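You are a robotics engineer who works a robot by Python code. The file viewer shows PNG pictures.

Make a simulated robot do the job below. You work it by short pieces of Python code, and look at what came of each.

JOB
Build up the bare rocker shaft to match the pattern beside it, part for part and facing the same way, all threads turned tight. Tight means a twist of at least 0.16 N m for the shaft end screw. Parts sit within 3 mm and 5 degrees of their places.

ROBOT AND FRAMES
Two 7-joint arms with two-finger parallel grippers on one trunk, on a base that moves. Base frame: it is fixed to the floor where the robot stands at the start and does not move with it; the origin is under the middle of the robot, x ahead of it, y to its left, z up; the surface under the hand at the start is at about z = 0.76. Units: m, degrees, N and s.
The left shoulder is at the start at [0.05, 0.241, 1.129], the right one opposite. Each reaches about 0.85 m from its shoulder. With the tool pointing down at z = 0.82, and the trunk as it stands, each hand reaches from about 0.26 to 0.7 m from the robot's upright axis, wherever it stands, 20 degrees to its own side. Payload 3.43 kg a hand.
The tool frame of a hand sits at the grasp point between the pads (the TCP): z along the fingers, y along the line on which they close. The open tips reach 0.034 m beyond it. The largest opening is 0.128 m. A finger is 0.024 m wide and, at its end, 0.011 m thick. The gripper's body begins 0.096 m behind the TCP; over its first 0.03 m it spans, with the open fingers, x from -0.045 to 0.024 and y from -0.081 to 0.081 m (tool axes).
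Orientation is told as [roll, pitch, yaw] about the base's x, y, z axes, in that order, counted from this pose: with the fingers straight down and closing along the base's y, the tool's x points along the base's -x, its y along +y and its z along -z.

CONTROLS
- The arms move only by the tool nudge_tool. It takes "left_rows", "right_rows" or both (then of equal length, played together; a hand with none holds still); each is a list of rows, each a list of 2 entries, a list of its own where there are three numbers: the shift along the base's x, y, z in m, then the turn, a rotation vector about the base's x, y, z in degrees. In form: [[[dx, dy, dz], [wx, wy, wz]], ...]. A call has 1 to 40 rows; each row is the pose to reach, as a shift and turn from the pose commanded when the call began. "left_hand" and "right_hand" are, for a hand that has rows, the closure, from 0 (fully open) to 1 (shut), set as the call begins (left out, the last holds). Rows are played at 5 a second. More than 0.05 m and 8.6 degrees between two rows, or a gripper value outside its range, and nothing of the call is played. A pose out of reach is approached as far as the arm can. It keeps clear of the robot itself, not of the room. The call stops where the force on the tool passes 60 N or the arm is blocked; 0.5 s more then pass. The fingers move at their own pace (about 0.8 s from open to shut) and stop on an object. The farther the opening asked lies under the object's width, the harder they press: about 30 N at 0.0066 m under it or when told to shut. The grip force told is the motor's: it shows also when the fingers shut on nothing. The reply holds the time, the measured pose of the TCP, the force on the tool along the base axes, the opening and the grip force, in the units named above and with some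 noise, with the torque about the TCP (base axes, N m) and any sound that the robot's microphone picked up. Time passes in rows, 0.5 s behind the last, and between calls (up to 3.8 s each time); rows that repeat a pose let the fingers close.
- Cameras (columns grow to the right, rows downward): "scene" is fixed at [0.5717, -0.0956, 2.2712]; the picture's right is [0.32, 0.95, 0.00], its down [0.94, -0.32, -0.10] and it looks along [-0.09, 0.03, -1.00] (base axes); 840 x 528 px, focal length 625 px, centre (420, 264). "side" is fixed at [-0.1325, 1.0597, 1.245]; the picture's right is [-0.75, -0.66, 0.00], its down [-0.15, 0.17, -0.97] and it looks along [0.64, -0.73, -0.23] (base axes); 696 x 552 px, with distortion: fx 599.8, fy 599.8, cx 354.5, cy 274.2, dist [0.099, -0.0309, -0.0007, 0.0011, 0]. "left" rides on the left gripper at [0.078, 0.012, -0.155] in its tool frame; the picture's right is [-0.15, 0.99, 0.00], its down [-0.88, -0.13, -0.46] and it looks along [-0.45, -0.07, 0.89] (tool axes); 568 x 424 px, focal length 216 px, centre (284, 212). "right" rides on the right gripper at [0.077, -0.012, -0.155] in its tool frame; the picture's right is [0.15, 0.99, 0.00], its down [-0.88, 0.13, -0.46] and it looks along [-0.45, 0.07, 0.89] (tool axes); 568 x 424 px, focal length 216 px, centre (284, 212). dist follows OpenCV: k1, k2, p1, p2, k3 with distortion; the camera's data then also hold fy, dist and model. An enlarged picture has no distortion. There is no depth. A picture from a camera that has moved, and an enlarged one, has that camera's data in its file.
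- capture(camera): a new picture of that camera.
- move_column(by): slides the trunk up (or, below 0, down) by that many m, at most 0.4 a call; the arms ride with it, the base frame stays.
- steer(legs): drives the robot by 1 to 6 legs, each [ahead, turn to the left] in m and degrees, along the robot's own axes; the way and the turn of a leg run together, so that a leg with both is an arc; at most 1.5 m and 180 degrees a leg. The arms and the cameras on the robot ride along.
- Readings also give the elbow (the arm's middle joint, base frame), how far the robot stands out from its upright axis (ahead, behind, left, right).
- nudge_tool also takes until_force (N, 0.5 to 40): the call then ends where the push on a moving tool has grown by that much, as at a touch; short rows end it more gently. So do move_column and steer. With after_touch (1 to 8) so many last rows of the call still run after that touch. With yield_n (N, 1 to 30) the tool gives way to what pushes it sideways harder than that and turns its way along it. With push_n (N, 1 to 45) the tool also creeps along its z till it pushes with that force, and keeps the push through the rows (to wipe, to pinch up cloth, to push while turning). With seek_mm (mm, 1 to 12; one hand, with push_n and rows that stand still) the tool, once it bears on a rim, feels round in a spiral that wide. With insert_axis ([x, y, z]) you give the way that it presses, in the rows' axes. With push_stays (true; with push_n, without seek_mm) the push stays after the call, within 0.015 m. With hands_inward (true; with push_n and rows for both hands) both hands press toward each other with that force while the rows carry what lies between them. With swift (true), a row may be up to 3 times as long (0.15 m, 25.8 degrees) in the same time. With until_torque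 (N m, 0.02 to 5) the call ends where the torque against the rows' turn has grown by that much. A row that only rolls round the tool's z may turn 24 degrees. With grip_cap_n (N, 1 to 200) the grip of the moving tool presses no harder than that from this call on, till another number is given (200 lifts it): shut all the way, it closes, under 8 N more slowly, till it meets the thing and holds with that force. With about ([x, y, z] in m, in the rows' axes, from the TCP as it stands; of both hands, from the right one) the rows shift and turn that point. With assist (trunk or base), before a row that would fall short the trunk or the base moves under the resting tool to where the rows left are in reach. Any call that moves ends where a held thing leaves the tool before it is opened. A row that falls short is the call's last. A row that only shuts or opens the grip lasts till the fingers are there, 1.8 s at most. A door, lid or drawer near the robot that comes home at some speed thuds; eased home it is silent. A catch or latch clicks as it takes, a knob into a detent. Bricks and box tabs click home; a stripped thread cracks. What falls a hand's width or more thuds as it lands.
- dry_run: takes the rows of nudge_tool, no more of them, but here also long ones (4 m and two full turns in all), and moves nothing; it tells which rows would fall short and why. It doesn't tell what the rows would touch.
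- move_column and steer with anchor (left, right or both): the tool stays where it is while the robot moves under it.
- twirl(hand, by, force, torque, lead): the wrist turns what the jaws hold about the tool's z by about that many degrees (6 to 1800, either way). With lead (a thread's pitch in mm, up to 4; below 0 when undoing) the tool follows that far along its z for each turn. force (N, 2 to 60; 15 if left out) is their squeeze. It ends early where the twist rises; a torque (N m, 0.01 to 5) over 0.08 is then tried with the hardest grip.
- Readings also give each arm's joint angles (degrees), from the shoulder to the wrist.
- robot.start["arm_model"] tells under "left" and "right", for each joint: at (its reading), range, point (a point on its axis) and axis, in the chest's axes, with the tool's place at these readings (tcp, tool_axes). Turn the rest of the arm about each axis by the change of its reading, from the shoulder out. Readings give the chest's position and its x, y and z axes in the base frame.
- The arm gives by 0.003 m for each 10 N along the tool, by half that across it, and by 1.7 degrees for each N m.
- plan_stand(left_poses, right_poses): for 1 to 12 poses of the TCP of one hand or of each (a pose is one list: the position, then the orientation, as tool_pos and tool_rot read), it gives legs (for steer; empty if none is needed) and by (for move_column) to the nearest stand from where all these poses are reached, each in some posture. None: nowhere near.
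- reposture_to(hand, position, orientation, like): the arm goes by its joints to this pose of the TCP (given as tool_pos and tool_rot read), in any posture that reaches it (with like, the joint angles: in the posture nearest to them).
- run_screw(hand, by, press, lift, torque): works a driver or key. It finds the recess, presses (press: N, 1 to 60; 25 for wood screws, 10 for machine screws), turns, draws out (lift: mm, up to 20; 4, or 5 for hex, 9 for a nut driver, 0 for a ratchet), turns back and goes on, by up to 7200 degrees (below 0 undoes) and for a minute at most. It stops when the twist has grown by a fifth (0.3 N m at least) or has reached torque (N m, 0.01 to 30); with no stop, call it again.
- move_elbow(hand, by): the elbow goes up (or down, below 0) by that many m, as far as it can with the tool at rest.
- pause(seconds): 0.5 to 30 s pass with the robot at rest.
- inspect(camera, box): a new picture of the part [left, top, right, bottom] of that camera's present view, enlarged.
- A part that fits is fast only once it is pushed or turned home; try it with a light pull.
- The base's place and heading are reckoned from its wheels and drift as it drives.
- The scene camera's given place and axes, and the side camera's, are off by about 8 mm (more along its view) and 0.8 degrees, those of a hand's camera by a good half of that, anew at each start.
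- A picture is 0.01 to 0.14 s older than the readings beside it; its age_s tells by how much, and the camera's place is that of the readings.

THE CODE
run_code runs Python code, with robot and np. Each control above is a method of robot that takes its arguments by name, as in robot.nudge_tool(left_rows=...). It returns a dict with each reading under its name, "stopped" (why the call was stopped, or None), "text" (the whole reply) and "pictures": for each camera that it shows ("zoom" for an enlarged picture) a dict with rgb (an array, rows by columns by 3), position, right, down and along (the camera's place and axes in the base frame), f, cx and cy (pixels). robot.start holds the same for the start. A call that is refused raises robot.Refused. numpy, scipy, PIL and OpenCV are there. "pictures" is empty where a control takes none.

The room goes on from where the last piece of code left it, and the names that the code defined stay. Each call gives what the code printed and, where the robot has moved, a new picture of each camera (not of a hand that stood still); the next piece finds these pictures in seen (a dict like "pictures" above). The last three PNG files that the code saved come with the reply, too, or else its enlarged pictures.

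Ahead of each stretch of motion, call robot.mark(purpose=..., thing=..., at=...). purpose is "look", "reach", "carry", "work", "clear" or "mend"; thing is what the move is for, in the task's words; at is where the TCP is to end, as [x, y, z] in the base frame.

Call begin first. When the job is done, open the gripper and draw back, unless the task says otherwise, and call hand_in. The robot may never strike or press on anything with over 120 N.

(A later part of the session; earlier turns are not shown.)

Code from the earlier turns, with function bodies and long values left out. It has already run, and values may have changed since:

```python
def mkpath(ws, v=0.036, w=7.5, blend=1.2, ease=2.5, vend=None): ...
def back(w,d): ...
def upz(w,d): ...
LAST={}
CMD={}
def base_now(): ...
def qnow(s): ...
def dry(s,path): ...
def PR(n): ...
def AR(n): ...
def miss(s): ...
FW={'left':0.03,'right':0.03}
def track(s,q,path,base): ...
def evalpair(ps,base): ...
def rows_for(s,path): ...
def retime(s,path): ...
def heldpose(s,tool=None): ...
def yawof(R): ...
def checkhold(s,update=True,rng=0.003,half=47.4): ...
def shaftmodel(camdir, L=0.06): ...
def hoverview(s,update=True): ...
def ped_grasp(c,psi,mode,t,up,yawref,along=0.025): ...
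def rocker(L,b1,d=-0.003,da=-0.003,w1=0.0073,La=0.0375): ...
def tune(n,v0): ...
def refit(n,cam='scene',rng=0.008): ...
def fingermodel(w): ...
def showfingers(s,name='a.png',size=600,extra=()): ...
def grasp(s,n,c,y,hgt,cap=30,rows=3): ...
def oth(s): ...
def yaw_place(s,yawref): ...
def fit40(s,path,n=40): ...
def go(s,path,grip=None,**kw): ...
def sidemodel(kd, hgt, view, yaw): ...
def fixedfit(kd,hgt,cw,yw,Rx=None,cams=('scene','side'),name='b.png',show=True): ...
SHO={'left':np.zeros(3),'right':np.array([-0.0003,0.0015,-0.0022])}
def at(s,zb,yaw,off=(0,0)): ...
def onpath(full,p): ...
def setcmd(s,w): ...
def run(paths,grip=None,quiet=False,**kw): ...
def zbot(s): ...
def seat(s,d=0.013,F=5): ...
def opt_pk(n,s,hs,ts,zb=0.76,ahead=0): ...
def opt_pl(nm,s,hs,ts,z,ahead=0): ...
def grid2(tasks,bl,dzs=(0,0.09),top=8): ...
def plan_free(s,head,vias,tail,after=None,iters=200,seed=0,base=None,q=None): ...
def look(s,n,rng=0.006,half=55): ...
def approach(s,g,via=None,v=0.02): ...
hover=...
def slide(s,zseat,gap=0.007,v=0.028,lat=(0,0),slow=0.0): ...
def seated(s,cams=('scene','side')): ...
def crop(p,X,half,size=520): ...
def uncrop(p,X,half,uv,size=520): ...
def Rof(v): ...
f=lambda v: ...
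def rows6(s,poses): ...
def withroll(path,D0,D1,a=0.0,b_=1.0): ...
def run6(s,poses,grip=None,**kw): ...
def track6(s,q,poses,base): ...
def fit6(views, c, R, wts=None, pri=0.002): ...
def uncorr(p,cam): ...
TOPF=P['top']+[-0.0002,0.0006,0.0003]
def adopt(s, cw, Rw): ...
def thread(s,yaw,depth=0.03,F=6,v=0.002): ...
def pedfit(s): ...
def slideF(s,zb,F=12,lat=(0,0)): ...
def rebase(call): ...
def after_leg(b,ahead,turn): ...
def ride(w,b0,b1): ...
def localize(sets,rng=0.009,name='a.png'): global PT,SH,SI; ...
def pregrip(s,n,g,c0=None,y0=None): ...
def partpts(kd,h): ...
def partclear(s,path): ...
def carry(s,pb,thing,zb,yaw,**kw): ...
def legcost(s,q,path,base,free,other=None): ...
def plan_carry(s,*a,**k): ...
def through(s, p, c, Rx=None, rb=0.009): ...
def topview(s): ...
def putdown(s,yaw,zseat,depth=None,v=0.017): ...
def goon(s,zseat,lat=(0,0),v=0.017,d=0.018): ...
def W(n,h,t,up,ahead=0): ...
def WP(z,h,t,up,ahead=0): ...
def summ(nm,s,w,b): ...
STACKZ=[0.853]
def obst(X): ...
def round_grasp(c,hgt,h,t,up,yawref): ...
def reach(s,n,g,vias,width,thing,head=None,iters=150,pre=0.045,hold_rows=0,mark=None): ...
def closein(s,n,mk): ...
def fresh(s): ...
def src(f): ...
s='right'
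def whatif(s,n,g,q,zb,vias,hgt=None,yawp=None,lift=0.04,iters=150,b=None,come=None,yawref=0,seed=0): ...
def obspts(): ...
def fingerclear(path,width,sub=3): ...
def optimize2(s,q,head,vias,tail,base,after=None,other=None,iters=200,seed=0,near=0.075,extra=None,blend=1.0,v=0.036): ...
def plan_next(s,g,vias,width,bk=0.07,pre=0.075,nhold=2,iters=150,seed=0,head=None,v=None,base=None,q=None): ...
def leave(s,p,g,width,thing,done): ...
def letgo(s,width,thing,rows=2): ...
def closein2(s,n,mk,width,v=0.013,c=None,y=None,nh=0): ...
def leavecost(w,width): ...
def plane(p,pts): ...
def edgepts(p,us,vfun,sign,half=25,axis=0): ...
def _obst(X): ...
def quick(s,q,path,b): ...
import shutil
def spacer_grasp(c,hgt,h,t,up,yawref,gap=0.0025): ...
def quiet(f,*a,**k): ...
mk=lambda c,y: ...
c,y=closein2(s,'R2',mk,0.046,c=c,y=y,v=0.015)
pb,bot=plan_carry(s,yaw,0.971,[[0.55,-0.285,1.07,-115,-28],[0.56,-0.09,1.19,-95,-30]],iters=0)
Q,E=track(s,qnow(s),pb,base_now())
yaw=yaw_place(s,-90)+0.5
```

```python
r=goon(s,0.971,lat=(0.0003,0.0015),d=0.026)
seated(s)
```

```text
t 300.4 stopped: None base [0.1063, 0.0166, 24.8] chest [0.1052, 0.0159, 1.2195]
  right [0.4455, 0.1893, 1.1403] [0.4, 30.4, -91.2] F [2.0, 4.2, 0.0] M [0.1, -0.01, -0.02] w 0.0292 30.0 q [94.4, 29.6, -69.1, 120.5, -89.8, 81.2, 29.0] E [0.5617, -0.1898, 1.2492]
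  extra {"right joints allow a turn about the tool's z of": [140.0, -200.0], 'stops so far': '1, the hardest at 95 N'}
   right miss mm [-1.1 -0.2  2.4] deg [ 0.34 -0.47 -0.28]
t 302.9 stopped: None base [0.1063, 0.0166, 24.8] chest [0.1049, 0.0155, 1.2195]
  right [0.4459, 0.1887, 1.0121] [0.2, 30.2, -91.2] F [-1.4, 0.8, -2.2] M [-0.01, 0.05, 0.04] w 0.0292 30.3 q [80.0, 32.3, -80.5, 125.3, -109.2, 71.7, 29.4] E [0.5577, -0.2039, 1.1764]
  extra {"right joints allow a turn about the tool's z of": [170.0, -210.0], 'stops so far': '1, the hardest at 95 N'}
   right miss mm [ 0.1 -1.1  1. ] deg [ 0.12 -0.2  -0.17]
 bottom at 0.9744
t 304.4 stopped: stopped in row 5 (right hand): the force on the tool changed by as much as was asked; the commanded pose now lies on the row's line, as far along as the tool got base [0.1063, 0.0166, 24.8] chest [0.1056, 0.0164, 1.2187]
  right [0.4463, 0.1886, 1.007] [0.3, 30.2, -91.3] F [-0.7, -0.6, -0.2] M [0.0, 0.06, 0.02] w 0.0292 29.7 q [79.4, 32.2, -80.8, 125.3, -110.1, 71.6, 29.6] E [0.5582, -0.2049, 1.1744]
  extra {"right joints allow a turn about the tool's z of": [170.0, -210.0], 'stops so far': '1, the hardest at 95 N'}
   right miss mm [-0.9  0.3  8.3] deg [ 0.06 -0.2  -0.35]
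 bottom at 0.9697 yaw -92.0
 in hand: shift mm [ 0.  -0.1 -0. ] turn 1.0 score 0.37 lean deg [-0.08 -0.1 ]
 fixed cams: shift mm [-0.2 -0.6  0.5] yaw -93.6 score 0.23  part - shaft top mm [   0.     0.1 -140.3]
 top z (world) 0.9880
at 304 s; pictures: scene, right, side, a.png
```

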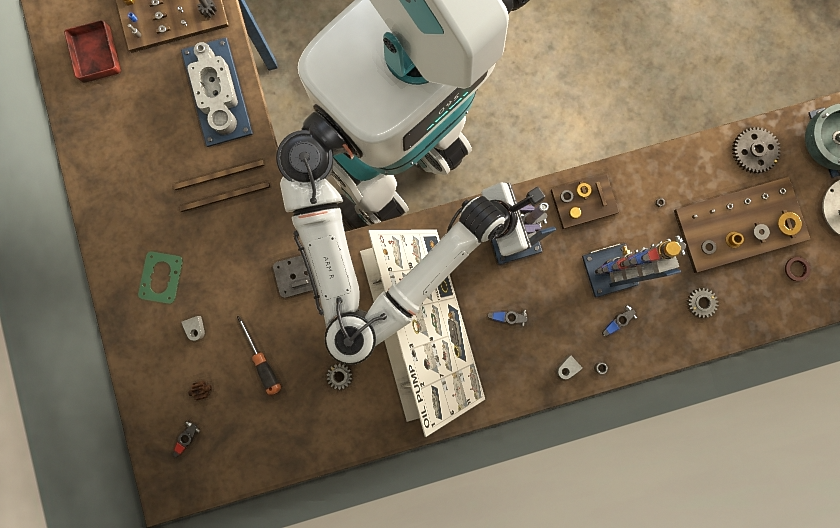

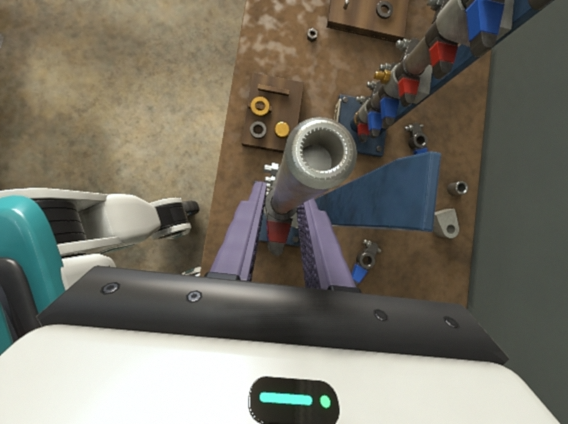

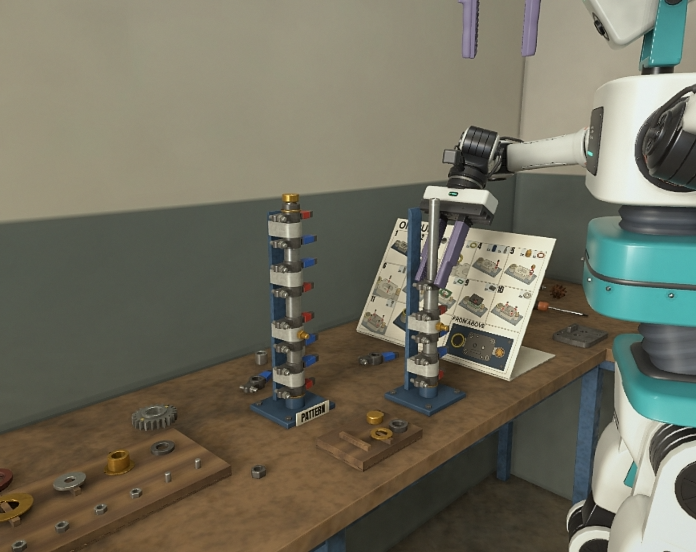

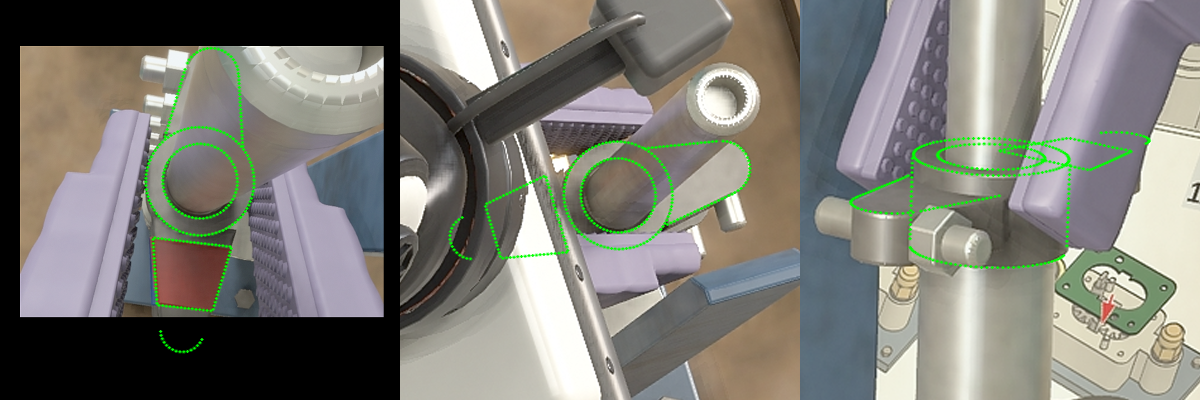

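```python
STACKZ[0]=0.989;b=base_now();w=CMD[s]['w'].copy();print(w,miss(s)*1000);refit('P1')
hd=[w,back(w,0.05),np.array([0.445,0.11,1.10,-92,-27])]
for t in(31,34,37):
  g=ped_grasp(PR('P1'),AR('P1'),0,t,False,-180,along=-0.007);print('t',t,g.round(3));summ('pick',s,g,b)
  p=plan_next(s,g,[[0.53,-0.10,1.15,-110,-12],[0.53,-0.38,1.01,-150,-2]],0.0345,iters=0,head=hd,nhold=3,v=[0.018,0.026,0.036,0.036,0.036,0.025])
  pp=np.r_[p,mkpath([p[-1],g])];Q,E=track(s,qnow(s),pp,b);print(len(p),dry(s,pp))
  FW[s]=0.025
  q,V=whatif(s,'P1',g,Q[-1],0.989,[[0.55,-0.38,0.98,-115,12],[0.65,-0.16,1.135,-35,25]],iters=0,yawref=0,lift=0.05)
```

```text
[  0.4469   0.1892   1.0085 -91.1876 -30.0654] [  -0.8891    0.2839    0.     -349.1221  -68.9452]
  P1 scene moved mm [-0.  -0.7  0. ] yaw 180.6 score 0.93
t 31 [   0.439   -0.592    0.799 -179.276   31.   ]
pick table 0.107 out+ 4.6 n4 [-19, 93, -48, 56, -54, 69, -25] | out- 1.9 n4 [-43, 94, -28, 56, 131, -67, 153] | in+ 3.2 n36 [53, 41, 115, 56, 83, 83, -77]
 cost 10.4 [[0.53, -0.1, 1.15, -110.0, -12.0], [0.53, -0.38, 1.01, -150.0, -2.0]]
 n=37 err 0.0006 jm [ 74.  27.  23.  10.  55.  12. 143.] dq 11 end [  63.   92. -124.   56.  -61.   72.  -23.] E [ 0.38 -0.46  1.21] {'h_shaft': (0.039, 0), 'f_shaft': (-0.003, 1), 'h_post': (0.034, 0), 'f_post': (-0.014, 0), 'f_table': (0.002, 36)}
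 finger gap mm [  0.   0.   0.   0.   0.   2.   6.   6.   6.   8.  14.  23.  33.  45.  57.  72.  87. 103. 117. 132. 147. 162. 178. 193. 209.]
35 every row is in reach
 carry cost 16.5 [[0.55, -0.38, 0.98, -115.0, 12.0], [0.65, -0.16, 1.135, -35.0, 25.0]] yaw -2.6
 n=37 err 0.0004 jm [ 50.  21.  24.  22.  66.   0. 101.] dq 11 end [119.  -2. -83. 100. -85. 110. -53.] E [ 0.48 -0.04  1.37] {'f_shaft': (0.016, 36), 'f_table': (0.008, 0)}
 n=7 err 0.0007 jm [ 52.  18.  48.  36.  65.   5. 119.] dq 4 end [106.  -5. -99. 108. -99.  99. -42.] E [ 0.5  -0.02  1.3 ] {'h_shaft': (0.026, 6), 'f_shaft': (-0.0, 5), 'f_post': (0.001, 6)}
 part clearance {'shaft': (0.013, 36), 'post': (0.03, 36)}
t 34 [   0.44    -0.592    0.798 -179.276   34.   ]
pick table 0.098 out+ 4.0 n11 [42, 89, -104, 52, -60, 75, -24] | out- 1.6 n11 [42, 89, -104, 52, 120, -75, 156] | in+ 3.1 n28 [52, 42, 115, 52, 80, 84, -73]
 cost 10.5 [[0.53, -0.1, 1.15, -110.0, -12.0], [0.53, -0.38, 1.01, -150.0, -2.0]]
 n=37 err 0.0006 jm [ 74.  28.  27.  10.  55.  12. 143.] dq 13 end [  57.   89. -120.   52.  -59.   74.  -25.] E [ 0.4  -0.46  1.2 ] {'h_shaft': (0.039, 0), 'f_shaft': (-0.003, 1), 'h_post': (0.034, 0), 'f_post': (-0.014, 0), 'f_table': (0.002, 36)}
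 finger gap mm [  0.   0.   0.   0.   0.   2.   6.   6.   6.   8.  14.  23.  33.  45.  57.  72.  87. 103. 117. 132. 147. 162. 178. 194. 210.]
35 every row is in reach
 carry cost 16.8 [[0.55, -0.38, 0.98, -115.0, 12.0], [0.65, -0.16, 1.135, -35.0, 25.0]] yaw -2.6
 n=37 err 0.0003 jm [ 49.  20.  28.  21.  66.   0. 101.] dq 12 end [120.  -3. -84. 101. -86. 111. -52.] E [ 0.48 -0.03  1.37] {'f_shaft': (0.017, 36), 'f_table': (0.008, 0)}
 n=7 err 0.0008 jm [ 51.  16.  47.  36.  64.   5. 121.] dq 4 end [ 106.   -7. -100.  108. -100.  100.  -39.] E [ 0.5  -0.01  1.3 ] {'h_shaft': (0.033, 6), 'f_shaft': (-0.0, 1), 'f_post': (0.001, 6)}
 part clearance {'shaft': (0.013, 36), 'post': (0.03, 36)}
t 37 [   0.442   -0.592    0.798 -179.276   37.   ]
pick table 0.089 out+ 3.6 n14 [40, 85, -103, 47, -60, 79, -25] | out- 1.9 n14 [60, 84, -127, 47, 125, -77, 153] | in+ 2.9 n25 [50, 43, 115, 47, 78, 86, -69]
 cost 10.6 [[0.53, -0.1, 1.15, -110.0, -12.0], [0.53, -0.38, 1.01, -150.0, -2.0]]
 n=37 err 0.0007 jm [ 74.  28.  31.  10.  55.  12. 143.] dq 14 end [  51.   85. -116.   47.  -57.   78.  -26.] E [ 0.41 -0.45  1.18] {'h_shaft': (0.039, 0), 'f_shaft': (-0.003, 1), 'h_post': (0.034, 0), 'f_post': (-0.014, 0), 'f_table': (0.003, 36)}
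 finger gap mm [  0.   0.   0.   0.   0.   2.   6.   6.   6.   8.  14.  23.  33.  45.  58.  72.  87. 103. 118. 133. 147. 163. 178. 194. 210.]
35 every row is in reach
 carry cost 17.2 [[0.55, -0.38, 0.98, -115.0, 12.0], [0.65, -0.16, 1.135, -35.0, 25.0]] yaw -2.6
 n=37 err 0.0004 jm [ 48.  18.  32.  20.  66.   0. 101.] dq 13 end [121.  -5. -85. 102. -87. 111. -50.] E [ 0.47 -0.03  1.38] {'f_shaft': (0.017, 36), 'f_table': (0.008, 0), 'h_self': (0.042, 36)}
 n=7 err 0.0008 jm [ 50.  14.  45.  35.  64.   4. 122.] dq 4 end [ 107.   -9. -102.  108. -100.  101.  -37.] E [0.49 0.   1.31] {'h_shaft': (0.04, 6), 'f_shaft': (-0.0, 1), 'f_post': (0.001, 6), 'h_self': (0.042, 1)}
 part clearance {'shaft': (0.013, 36), 'post': (0.03, 36)}
at 304 s; pictures: scene, side, 997_zoom.png
```

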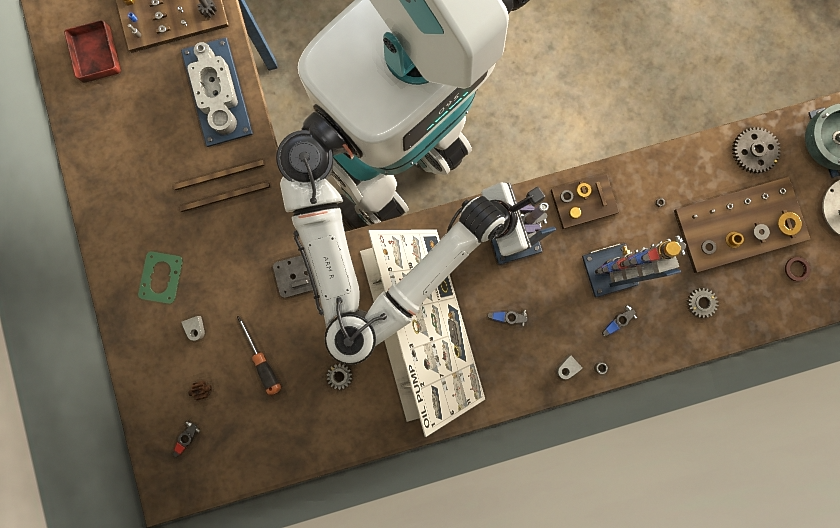

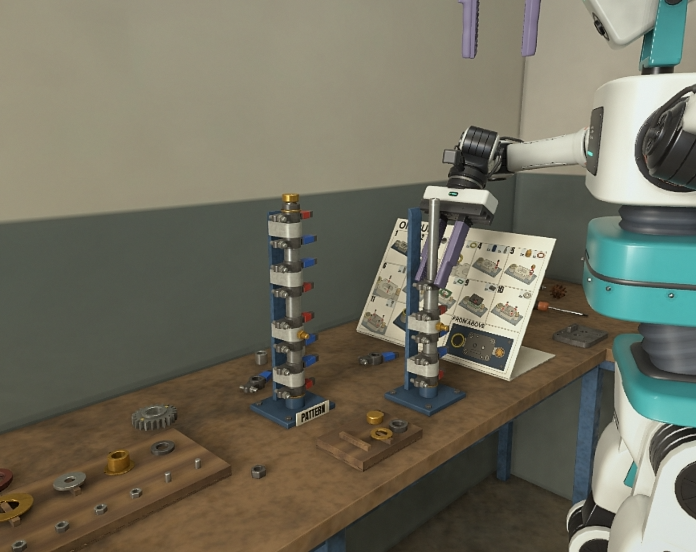

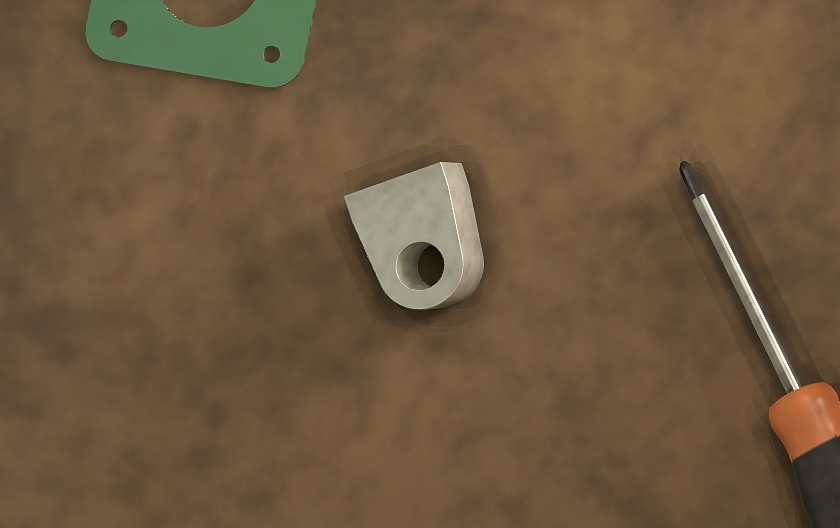

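```python
g=ped_grasp(PR('P1'),AR('P1'),0,35,False,-180,along=-0.007)
p=plan_next(s,g,[[0.53,-0.10,1.155,-110,-12],[0.53,-0.38,1.01,-150,-2]],0.034,iters=0,head=hd,nhold=3,v=[0.018,0.026,0.036,0.036,0.036,0.025])
p[2:,0]-=0.0008
r=leave(s,p,g,0.034,'pedestal','red rocker')
c,y=look(s,'P1')
cw,yw,ims=fixedfit('R',0.018,np.r_[TOPF[:2],0.988],-93,name='a.png');print(cw)
```

```text
cost 10.4 [[0.53, -0.1, 1.155, -110.0, -12.0], [0.53, -0.38, 1.01, -150.0, -2.0]]
 n=37 err 0.0006 jm [ 73.  28.  28.  10.  55.  11. 143.] dq 13 end [  55.   87. -119.   50.  -58.   75.  -25.] E [ 0.4  -0.45  1.19] {'h_shaft': (0.039, 0), 'f_shaft': (-0.003, 1), 'h_post': (0.034, 0), 'f_post': (-0.014, 0), 'f_table': (0.002, 36)}
 finger gap mm [  1.   1.   1.   1.   1.   2.   7.   7.   7.   8.  14.  24.  33.  46.  58.  73.  87. 104. 118. 133. 148. 163. 178. 194. 210.]
35 every row is in reach
t 312.2 stopped: None base [0.1063, 0.0166, 24.8] chest [0.1055, 0.0166, 1.2205]
  right [0.4801, -0.5932, 0.858] [0.3, -35.3, -179.4] F [-0.7, -0.1, -0.2] M [-0.02, 0.01, -0.05] w 0.0346 0.0 q [62.1, 90.0, -109.0, 48.8, -70.8, 88.5, -23.0] E [0.3952, -0.4575, 1.2038]
  extra {"right joints allow a turn about the tool's z of": [190.0, -150.0], 'stops so far': '1, the hardest at 95 N'}
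   right miss mm [-2.5 -1.7 -1.4] deg [-0.29  0.17  0.12]
  P1 seen vs map mm [ 5.1 -0.5  0. ] yaw -0.2 score 0.77
 fixed cams: shift mm [ 0.2 -0.4 -0.1] yaw -92.4 score 0.38  part - shaft top mm [  -0.     0.2 -140.3]
[0.4467 0.1954 0.9879]
at 312 s; pictures: scene, right, side, b.png, a.png
```

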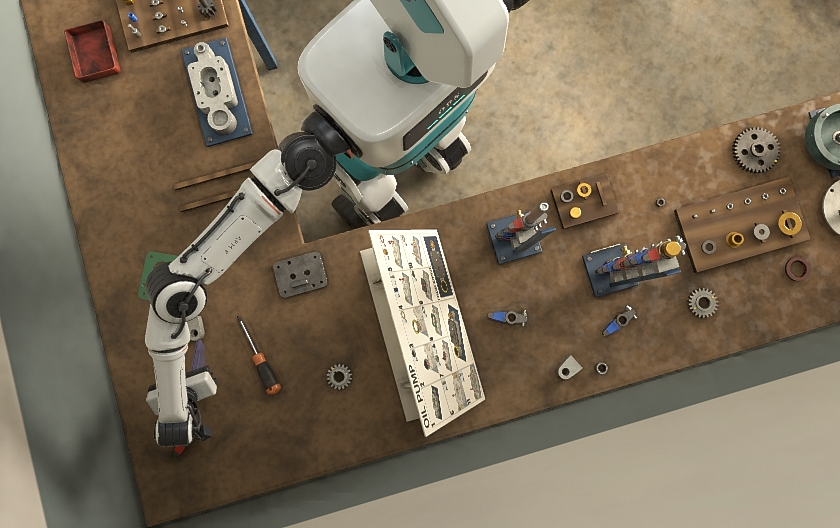

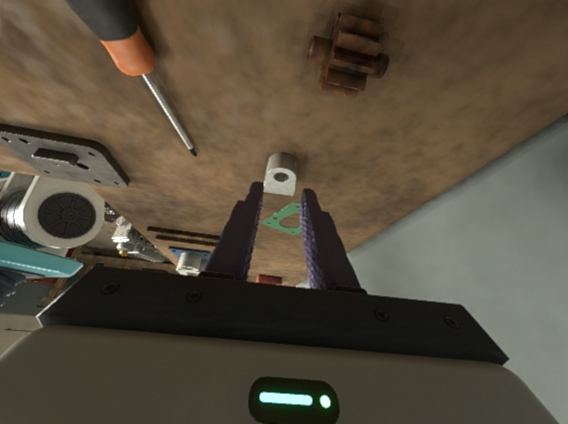

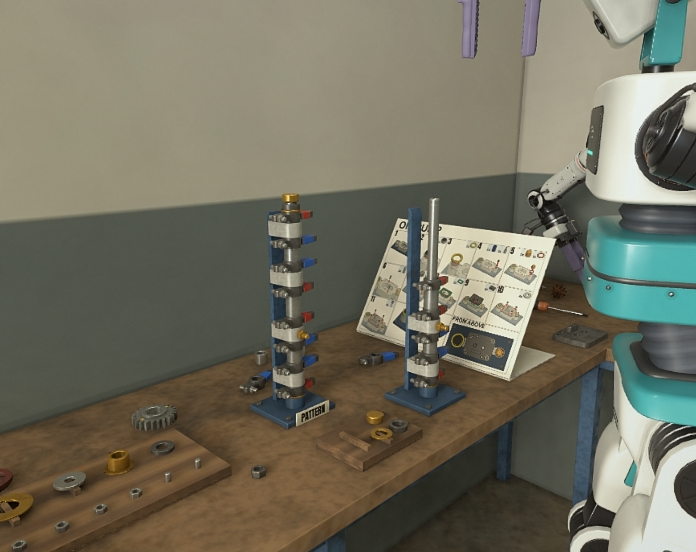

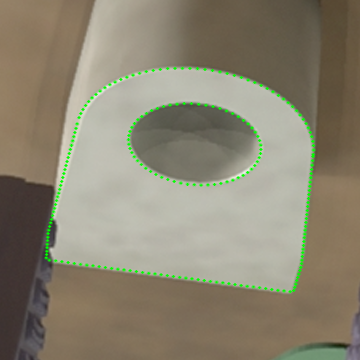

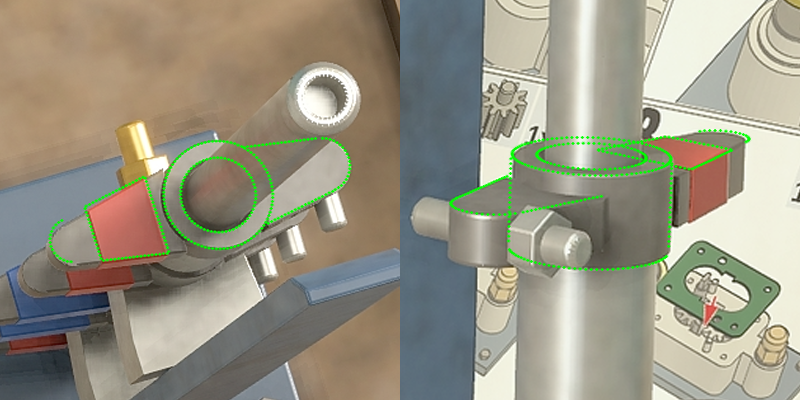

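```python
mk=lambda c,y:ped_grasp(c,y,0,35,False,-180,along=-0.008)
c,y=closein2(s,'P1',mk,0.056,c=c+[-0.0007,0,0],y=y,v=0.015)
```

```text
n=9 err 0.0005 jm [108.  58.  30.  46.  94.  27. 146.] dq 2 end [  52.   86. -117.   48.  -58.   76.  -26.] E [ 0.41 -0.45  1.19] {'f_table': (0.003, 7)}
9 rows
t 314.0 stopped: None base [0.1063, 0.0166, 24.8] chest [0.1054, 0.0166, 1.2205]
  right [0.4457, -0.5918, 0.8011] [0.2, -35.1, -179.3] F [0.8, 0.1, 0.4] M [0.0, -0.01, -0.03] w 0.0567 0.0 q [51.9, 86.6, -115.3, 49.2, -59.0, 76.4, -24.7] E [0.4033, -0.4524, 1.1923]
  extra {"right joints allow a turn about the tool's z of": [190.0, -140.0], 'stops so far': '1, the hardest at 95 N'}
   right miss mm [-1.3 -1.3  1.4] deg [-0.36  0.29  0.37]
 seen vs planned mm [-1.  -0.4  0. ] yaw -0.1 score 0.69  hand off (along, closing, up) [-1.4 -0.3  2.3] [0.4 0.3]
at 314 s; pictures: scene, right, side, a.png
```

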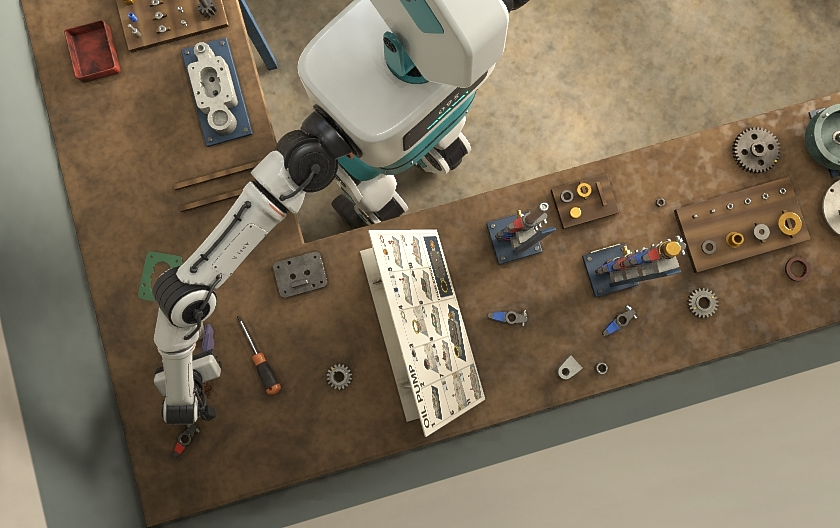

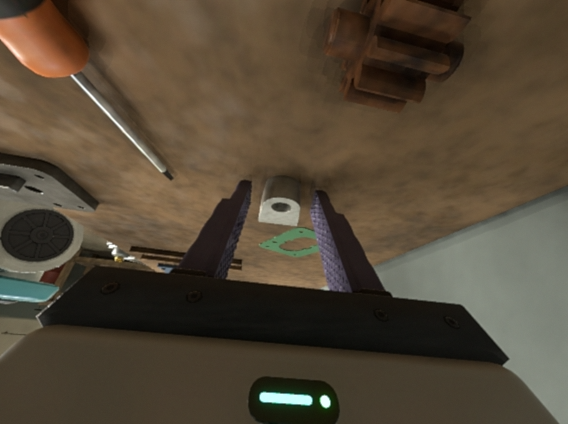

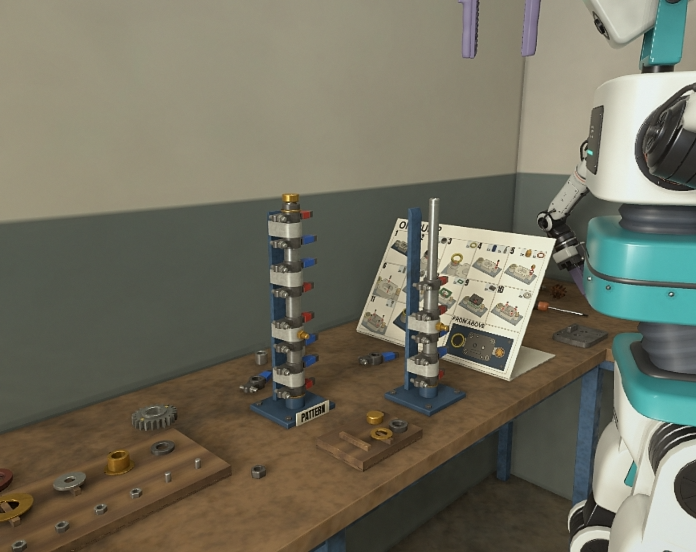

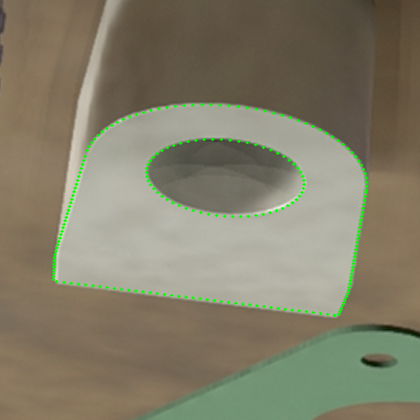

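```python
grasp(s,'P1',c,y,0.024,cap=200)
FW[s]=0.025;yaw=yaw_place(s,0);print(yaw);SHO[s]=np.array([-0.0005,0.0,-0.001])
pb,bot=plan_carry(s,yaw,0.989,[[0.55,-0.38,0.98,-115,12],[0.65,-0.16,1.14,-35,25]],iters=0,lift=0.06)
print(pb[:8].round(3))
if 0.032<LAST['right_grip_width']<0.038:
    r=carry(s,pb,'pedestal',0.989,yaw)
    if r:
        o1,o2=hover(s);shutil.copy('a.png','b.png');c6,R6=pedfit(s);print(miss(s)*1000)
```

```text
t 315.2 stopped: None base [0.1063, 0.0166, 24.8] chest [0.1055, 0.0166, 1.2205]
  right [0.4462, -0.5929, 0.7996] [0.2, -35.1, -179.3] F [0.5, -0.8, -0.4] M [-0.04, -0.01, 0.04] w 0.0348 29.8 q [51.7, 86.4, -115.4, 48.9, -58.6, 76.3, -24.9] E [0.4044, -0.4509, 1.1928]
  extra {"right joints allow a turn about the tool's z of": [190.0, -140.0], 'stops so far': '1, the hardest at 95 N'}
   right miss mm [-0.5 -1.6  0.8] deg [-0.27  0.22  0.3 ]
 on closing moved mm [ 0.2 -0.1  0. ] turn 0.4 score 0.70
 cl mm [-7.2 -0.1 24. ] tau 35.23 dyaw -0.09
-2.6513988459427935
 cost 17.1 [[0.55, -0.38, 0.98, -115.0, 12.0], [0.65, -0.16, 1.14, -35.0, 25.0]]
 n=37 err 0.0008 jm [ 48.  19.  32.  21.  66.   0. 101.] dq 14 end [120.  -4. -84. 101. -86. 111. -51.] E [ 0.47 -0.03  1.38] {'f_shaft': (0.018, 36), 'f_table': (0.01, 0), 'h_self': (0.043, 36)}
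 n=7 err 0.0008 jm [ 50.  15.  46.  36.  65.   5. 122.] dq 4 end [ 107.   -8. -101.  108.  -99.  100.  -38.] E [ 0.49 -0.    1.31] {'h_shaft': (0.039, 6), 'f_shaft': (-0.0, 5), 'f_post': (0.003, 6), 'h_self': (0.042, 1)}
 lowest near the shaft 0.000
[[   0.449   -0.591    0.805 -179.208   34.915]
 [   0.45    -0.588    0.824 -178.34    34.605]
 [   0.454   -0.58     0.85  -175.786   33.694]
 [   0.461   -0.564    0.87  -171.025   31.994]
 [   0.471   -0.543    0.886 -164.737   29.751]
 [   0.482   -0.521    0.899 -157.867   27.299]
 [   0.493   -0.498    0.913 -150.877   24.804]
 [   0.504   -0.475    0.926 -143.874   22.305]]
 part clearance {'shaft': (0.013, 36), 'post': (0.03, 36)}
every row is in reach
t 323.2 stopped: None base [0.1063, 0.0166, 24.8] chest [0.1049, 0.016, 1.2198]
  right [0.4261, 0.201, 1.1795] [0.6, -35.3, -3.0] F [-0.1, 0.6, -1.2] M [0.02, 0.02, 0.0] w 0.0348 29.6 q [134.7, -4.2, -95.2, 101.4, -75.4, 96.2, -52.5] E [0.4311, -0.0529, 1.4343]
  extra {"right joints allow a turn about the tool's z of": [150.0, -120.0], 'stops so far': '1, the hardest at 95 N'}
   right miss mm [-2.6 -0.7  0.3] deg [ 0.66 -0.17  0.06]
 in hand: shift mm [-0.5  0.1 -0. ] turn 0.2 score 0.72 lean deg [-0.16 -0.39]
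 fixed cams: shift mm [ 0.5  0.6 -0.4] yaw -2.5 score 0.58  part - shaft top mm [-2.3  1.  35.6]
 arm offset by fixed cams mm [-1.  -0.6 -0.6]  in-hand yaw (world) -2.5
 arm offset by hand cam mm [-0.7 -0.  -0.6] score 0.52
 top - shaft [-1.9  0.4 35.6] bottom [-2.   0.5 11.6] lean [ 0.43 -0.08] yaw -2.7 score 0.74
[ -2.5754  -0.6751   0.3432  58.8727 143.4695]
at 323 s; pictures: scene, right, side, b.png, a.png
```

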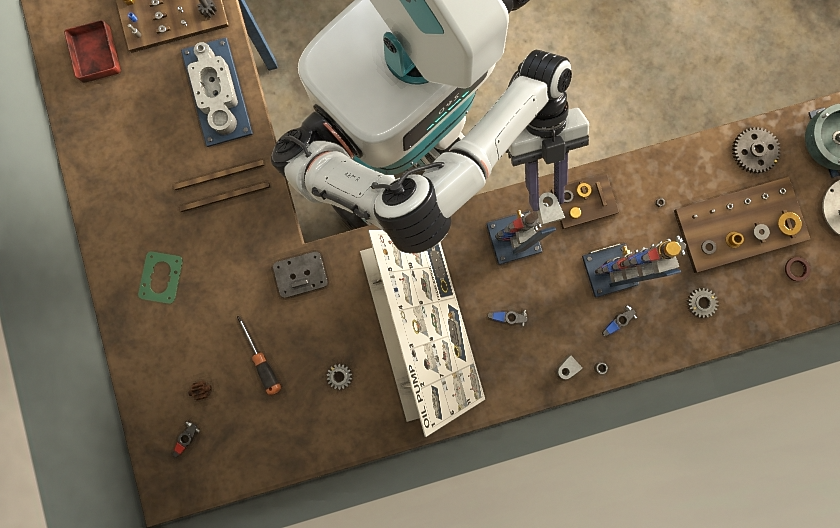

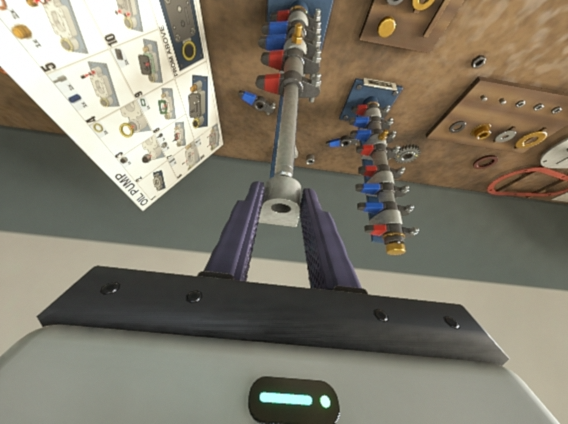

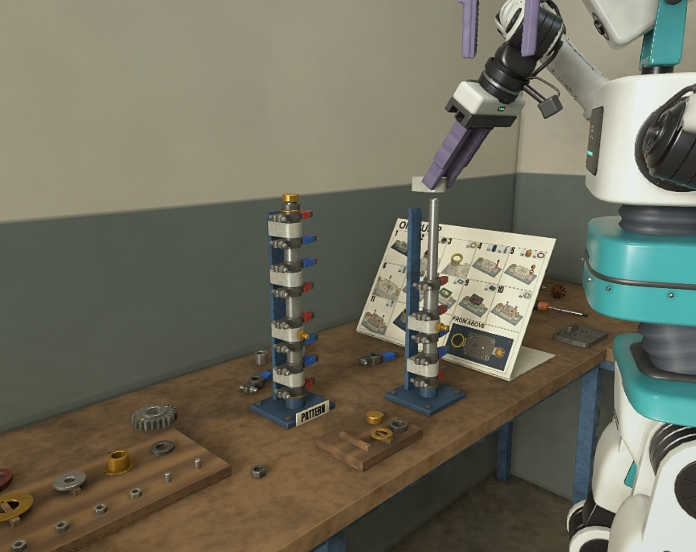

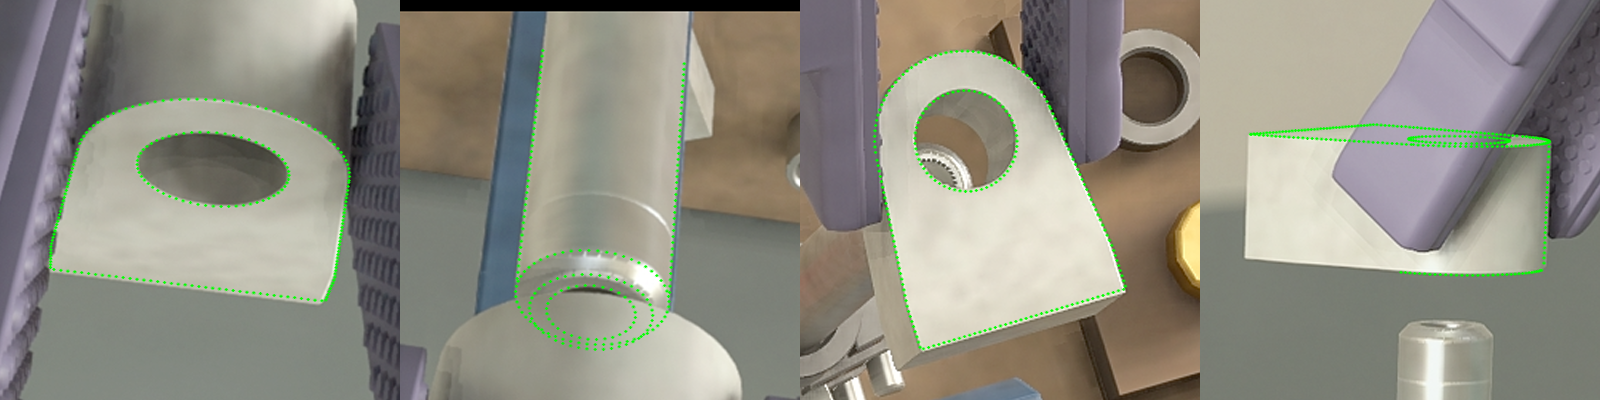

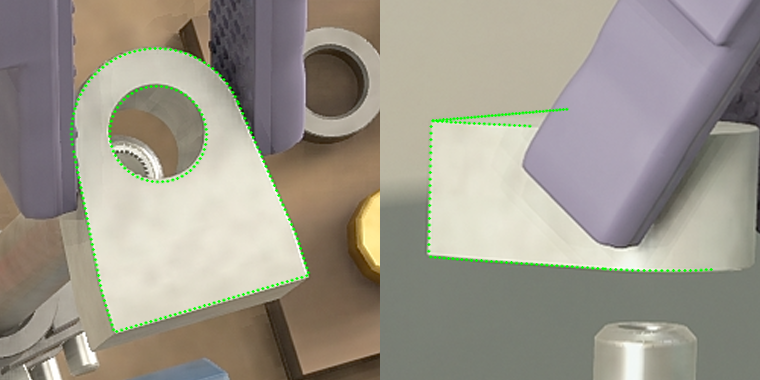

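```python
SHO[s]=np.array([-0.0015,-0.0006,-0.0006]);yaw=yaw_place(s,0);print(yaw)
r=thread(s,yaw,depth=0.036,F=7)
c6,R6=pedfit(s)
if not r['stopped'] and np.linalg.norm(LAST[s+'_contact_force'])<5:
    r=slideF(s,0.989-0.0006-0.005,F=9);c6,R6=pedfit(s);print(c6)
```

```text
-2.847004366085798
t 326.2 stopped: stopped in row 12 (right hand): the force on the tool changed by as much as was asked; the commanded pose now lies on the row's line, as far along as the tool got base [0.1063, 0.0166, 24.8] chest [0.1048, 0.016, 1.2197]
  right [0.4273, 0.1997, 1.1572] [0.4, -35.6, -2.9] F [0.0, -0.3, 0.2] M [-0.02, -0.04, 0.01] w 0.0348 30.2 q [133.0, -5.0, -97.0, 103.3, -77.1, 94.7, -50.2] E [0.438, -0.0435, 1.4309]
  extra {"right joints allow a turn about the tool's z of": [190.0, -120.0], 'stops so far': '1, the hardest at 95 N'}
   right miss mm [-0.5 -0.3 27.5] deg [ 0.38 -0.61  0.26]
 bottom - shaft top mm [ 2.4  0.6 -8.7] yaw -2.4
 top - shaft [-0.2 -0.8 14.4] bottom [-0.4 -0.8 -9.6] lean [0.67 0.04] yaw -2.7 score 0.77
at 326 s; pictures: scene, right, side, a.png
```

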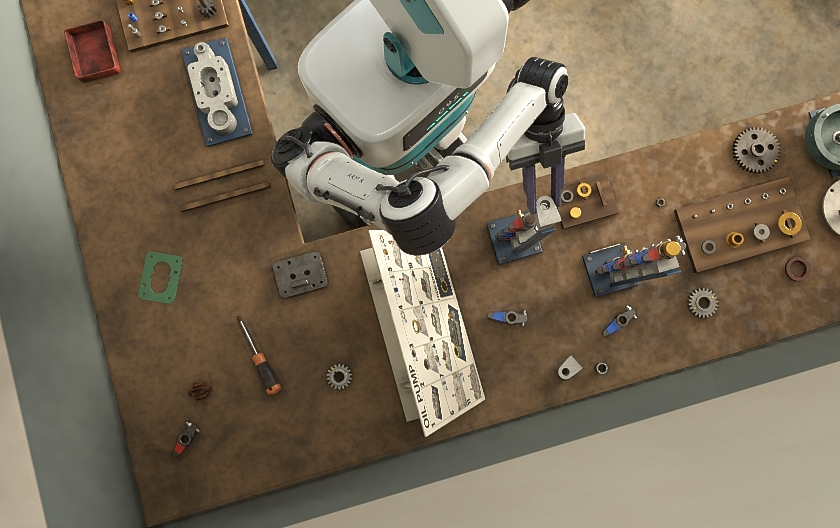

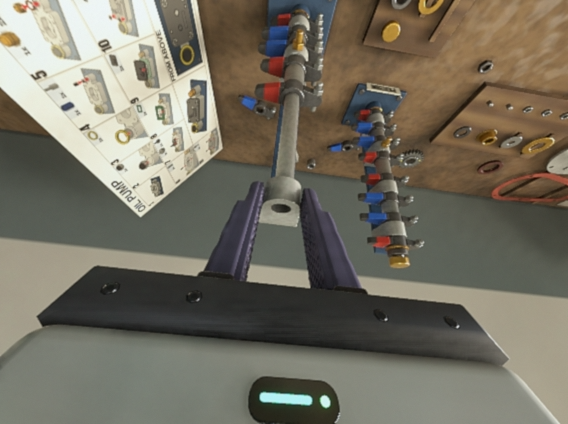

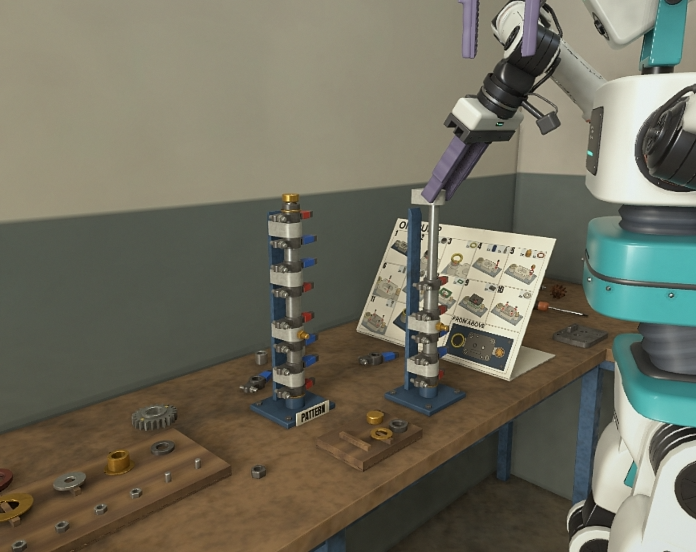

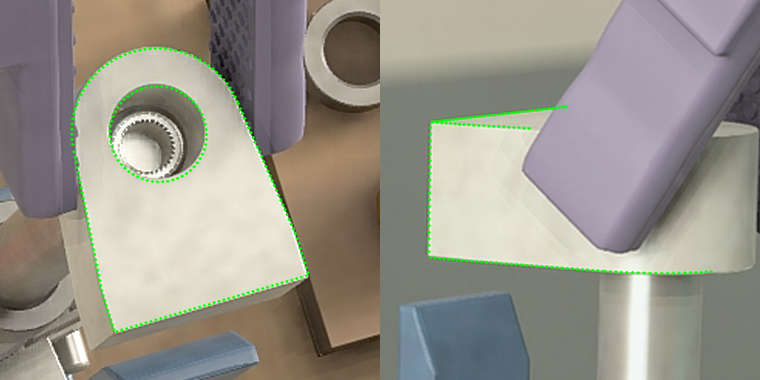

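```python
def goonF(s,zb,lat,F=9):
    w=CMD[s]['w']+np.r_[lat,0,0,0];dz=zbot(s)-zb
    zs=np.r_[0,0.001,0.003,np.arange(0.007,0.024,0.004)];n=max(1,int(np.ceil((dz-zs[-1])/0.02)));zs=np.r_[zs[zs<dz],np.linspace(zs[-1],dz,n+1)[1:]] if dz>zs[-1] else np.r_[zs[zs<dz],dz]
    r=run({s:np.array([upz(w,-z) for z in zs])},until_force=F);print(' bottom at %.4f'%zbot(s));return r
r=goonF(s,0.989-0.0006-0.005,(0.0005,0.0007),F=8)
c6,R6=pedfit(s);print(c6)
```

```text
t 327.6 stopped: stopped in row 5 (right hand): the force on the tool changed by as much as was asked; the commanded pose now lies on the row's line, as far along as the tool got base [0.1063, 0.0166, 24.8] chest [0.1047, 0.016, 1.2197]
  right [0.4275, 0.2, 1.1573] [0.3, -35.3, -3.0] F [-0.3, 0.2, 1.4] M [-0.01, -0.06, -0.02] w 0.0348 30.0 q [132.8, -4.9, -96.9, 103.1, -77.0, 94.8, -50.4] E [0.4369, -0.0437, 1.4261]
  extra {"right joints allow a turn about the tool's z of": [190.0, -120.0], 'stops so far': '1, the hardest at 95 N'}
   right miss mm [ -1.7  -1.3 136.4] deg [ 0.41 -0.22  0.08]
 bottom at 1.1196
 top - shaft [ 0.1 -0.4 14.3] bottom [-0.3 -0.5 -9.7] lean [0.91 0.06] yaw -2.8 score 0.76
[0.4466 0.1954 1.1429]
at 328 s; pictures: scene, side, a.png
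```

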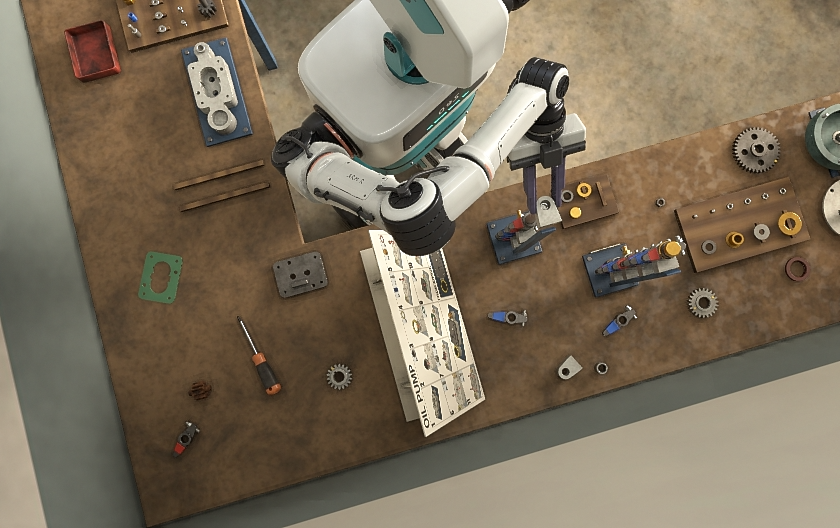

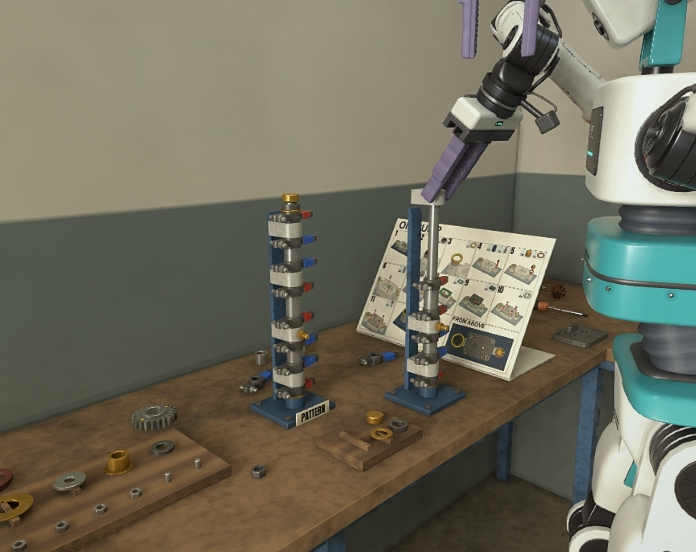

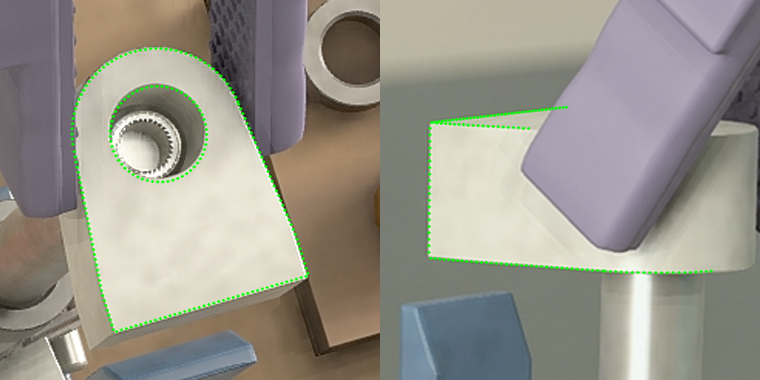

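```python
def goonF(s,zb,lat,F=9,up=0.001):
    w=CMD[s]['w']+np.r_[lat,0,0,0];dz=zbot(s)-zb
    zs=np.r_[-up,0,0.0015,0.004,np.arange(0.008,0.025,0.004)];n=max(1,int(np.ceil((dz-zs[-1])/0.02)));zs=np.r_[zs,np.linspace(zs[-1],dz,n+1)[1:]] if dz>zs[-1] else np.r_[zs[zs<dz],dz]
    r=run({s:np.array([upz(w,-z) for z in zs])},until_force=F);print(' bottom at %.4f'%zbot(s));return r
r=goonF(s,0.989-0.0006-0.005,(0.0007,0.0005),F=9)
c6,R6=pedfit(s);print(c6)
```

```text
t 329.3 stopped: stopped in row 6 (right hand): the force on the tool changed by as much as was asked; the commanded pose now lies on the row's line, as far along as the tool got base [0.1064, 0.0166, 24.8] chest [0.1048, 0.0159, 1.2196]
  right [0.4267, 0.2011, 1.157] [0.3, -35.3, -3.0] F [1.1, 0.8, 1.0] M [0.03, -0.03, 0.02] w 0.0348 30.3 q [132.7, -4.9, -96.9, 102.9, -77.2, 94.8, -50.4] E [0.4369, -0.0437, 1.4261]
  extra {"right joints allow a turn about the tool's z of": [190.0, -120.0], 'stops so far': '1, the hardest at 95 N'}
   right miss mm [ -1.4  -1.  135. ] deg [ 0.3  -0.31  0.02]
 bottom at 1.1190
 top - shaft [ 1.4  0.1 14.8] bottom [-0.5  0.2 -9.1] lean [ 4.58 -0.16] yaw -2.8 score 0.76
[0.4479 0.196  1.1434]
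at 329 s; pictures: scene, side, a.png
```

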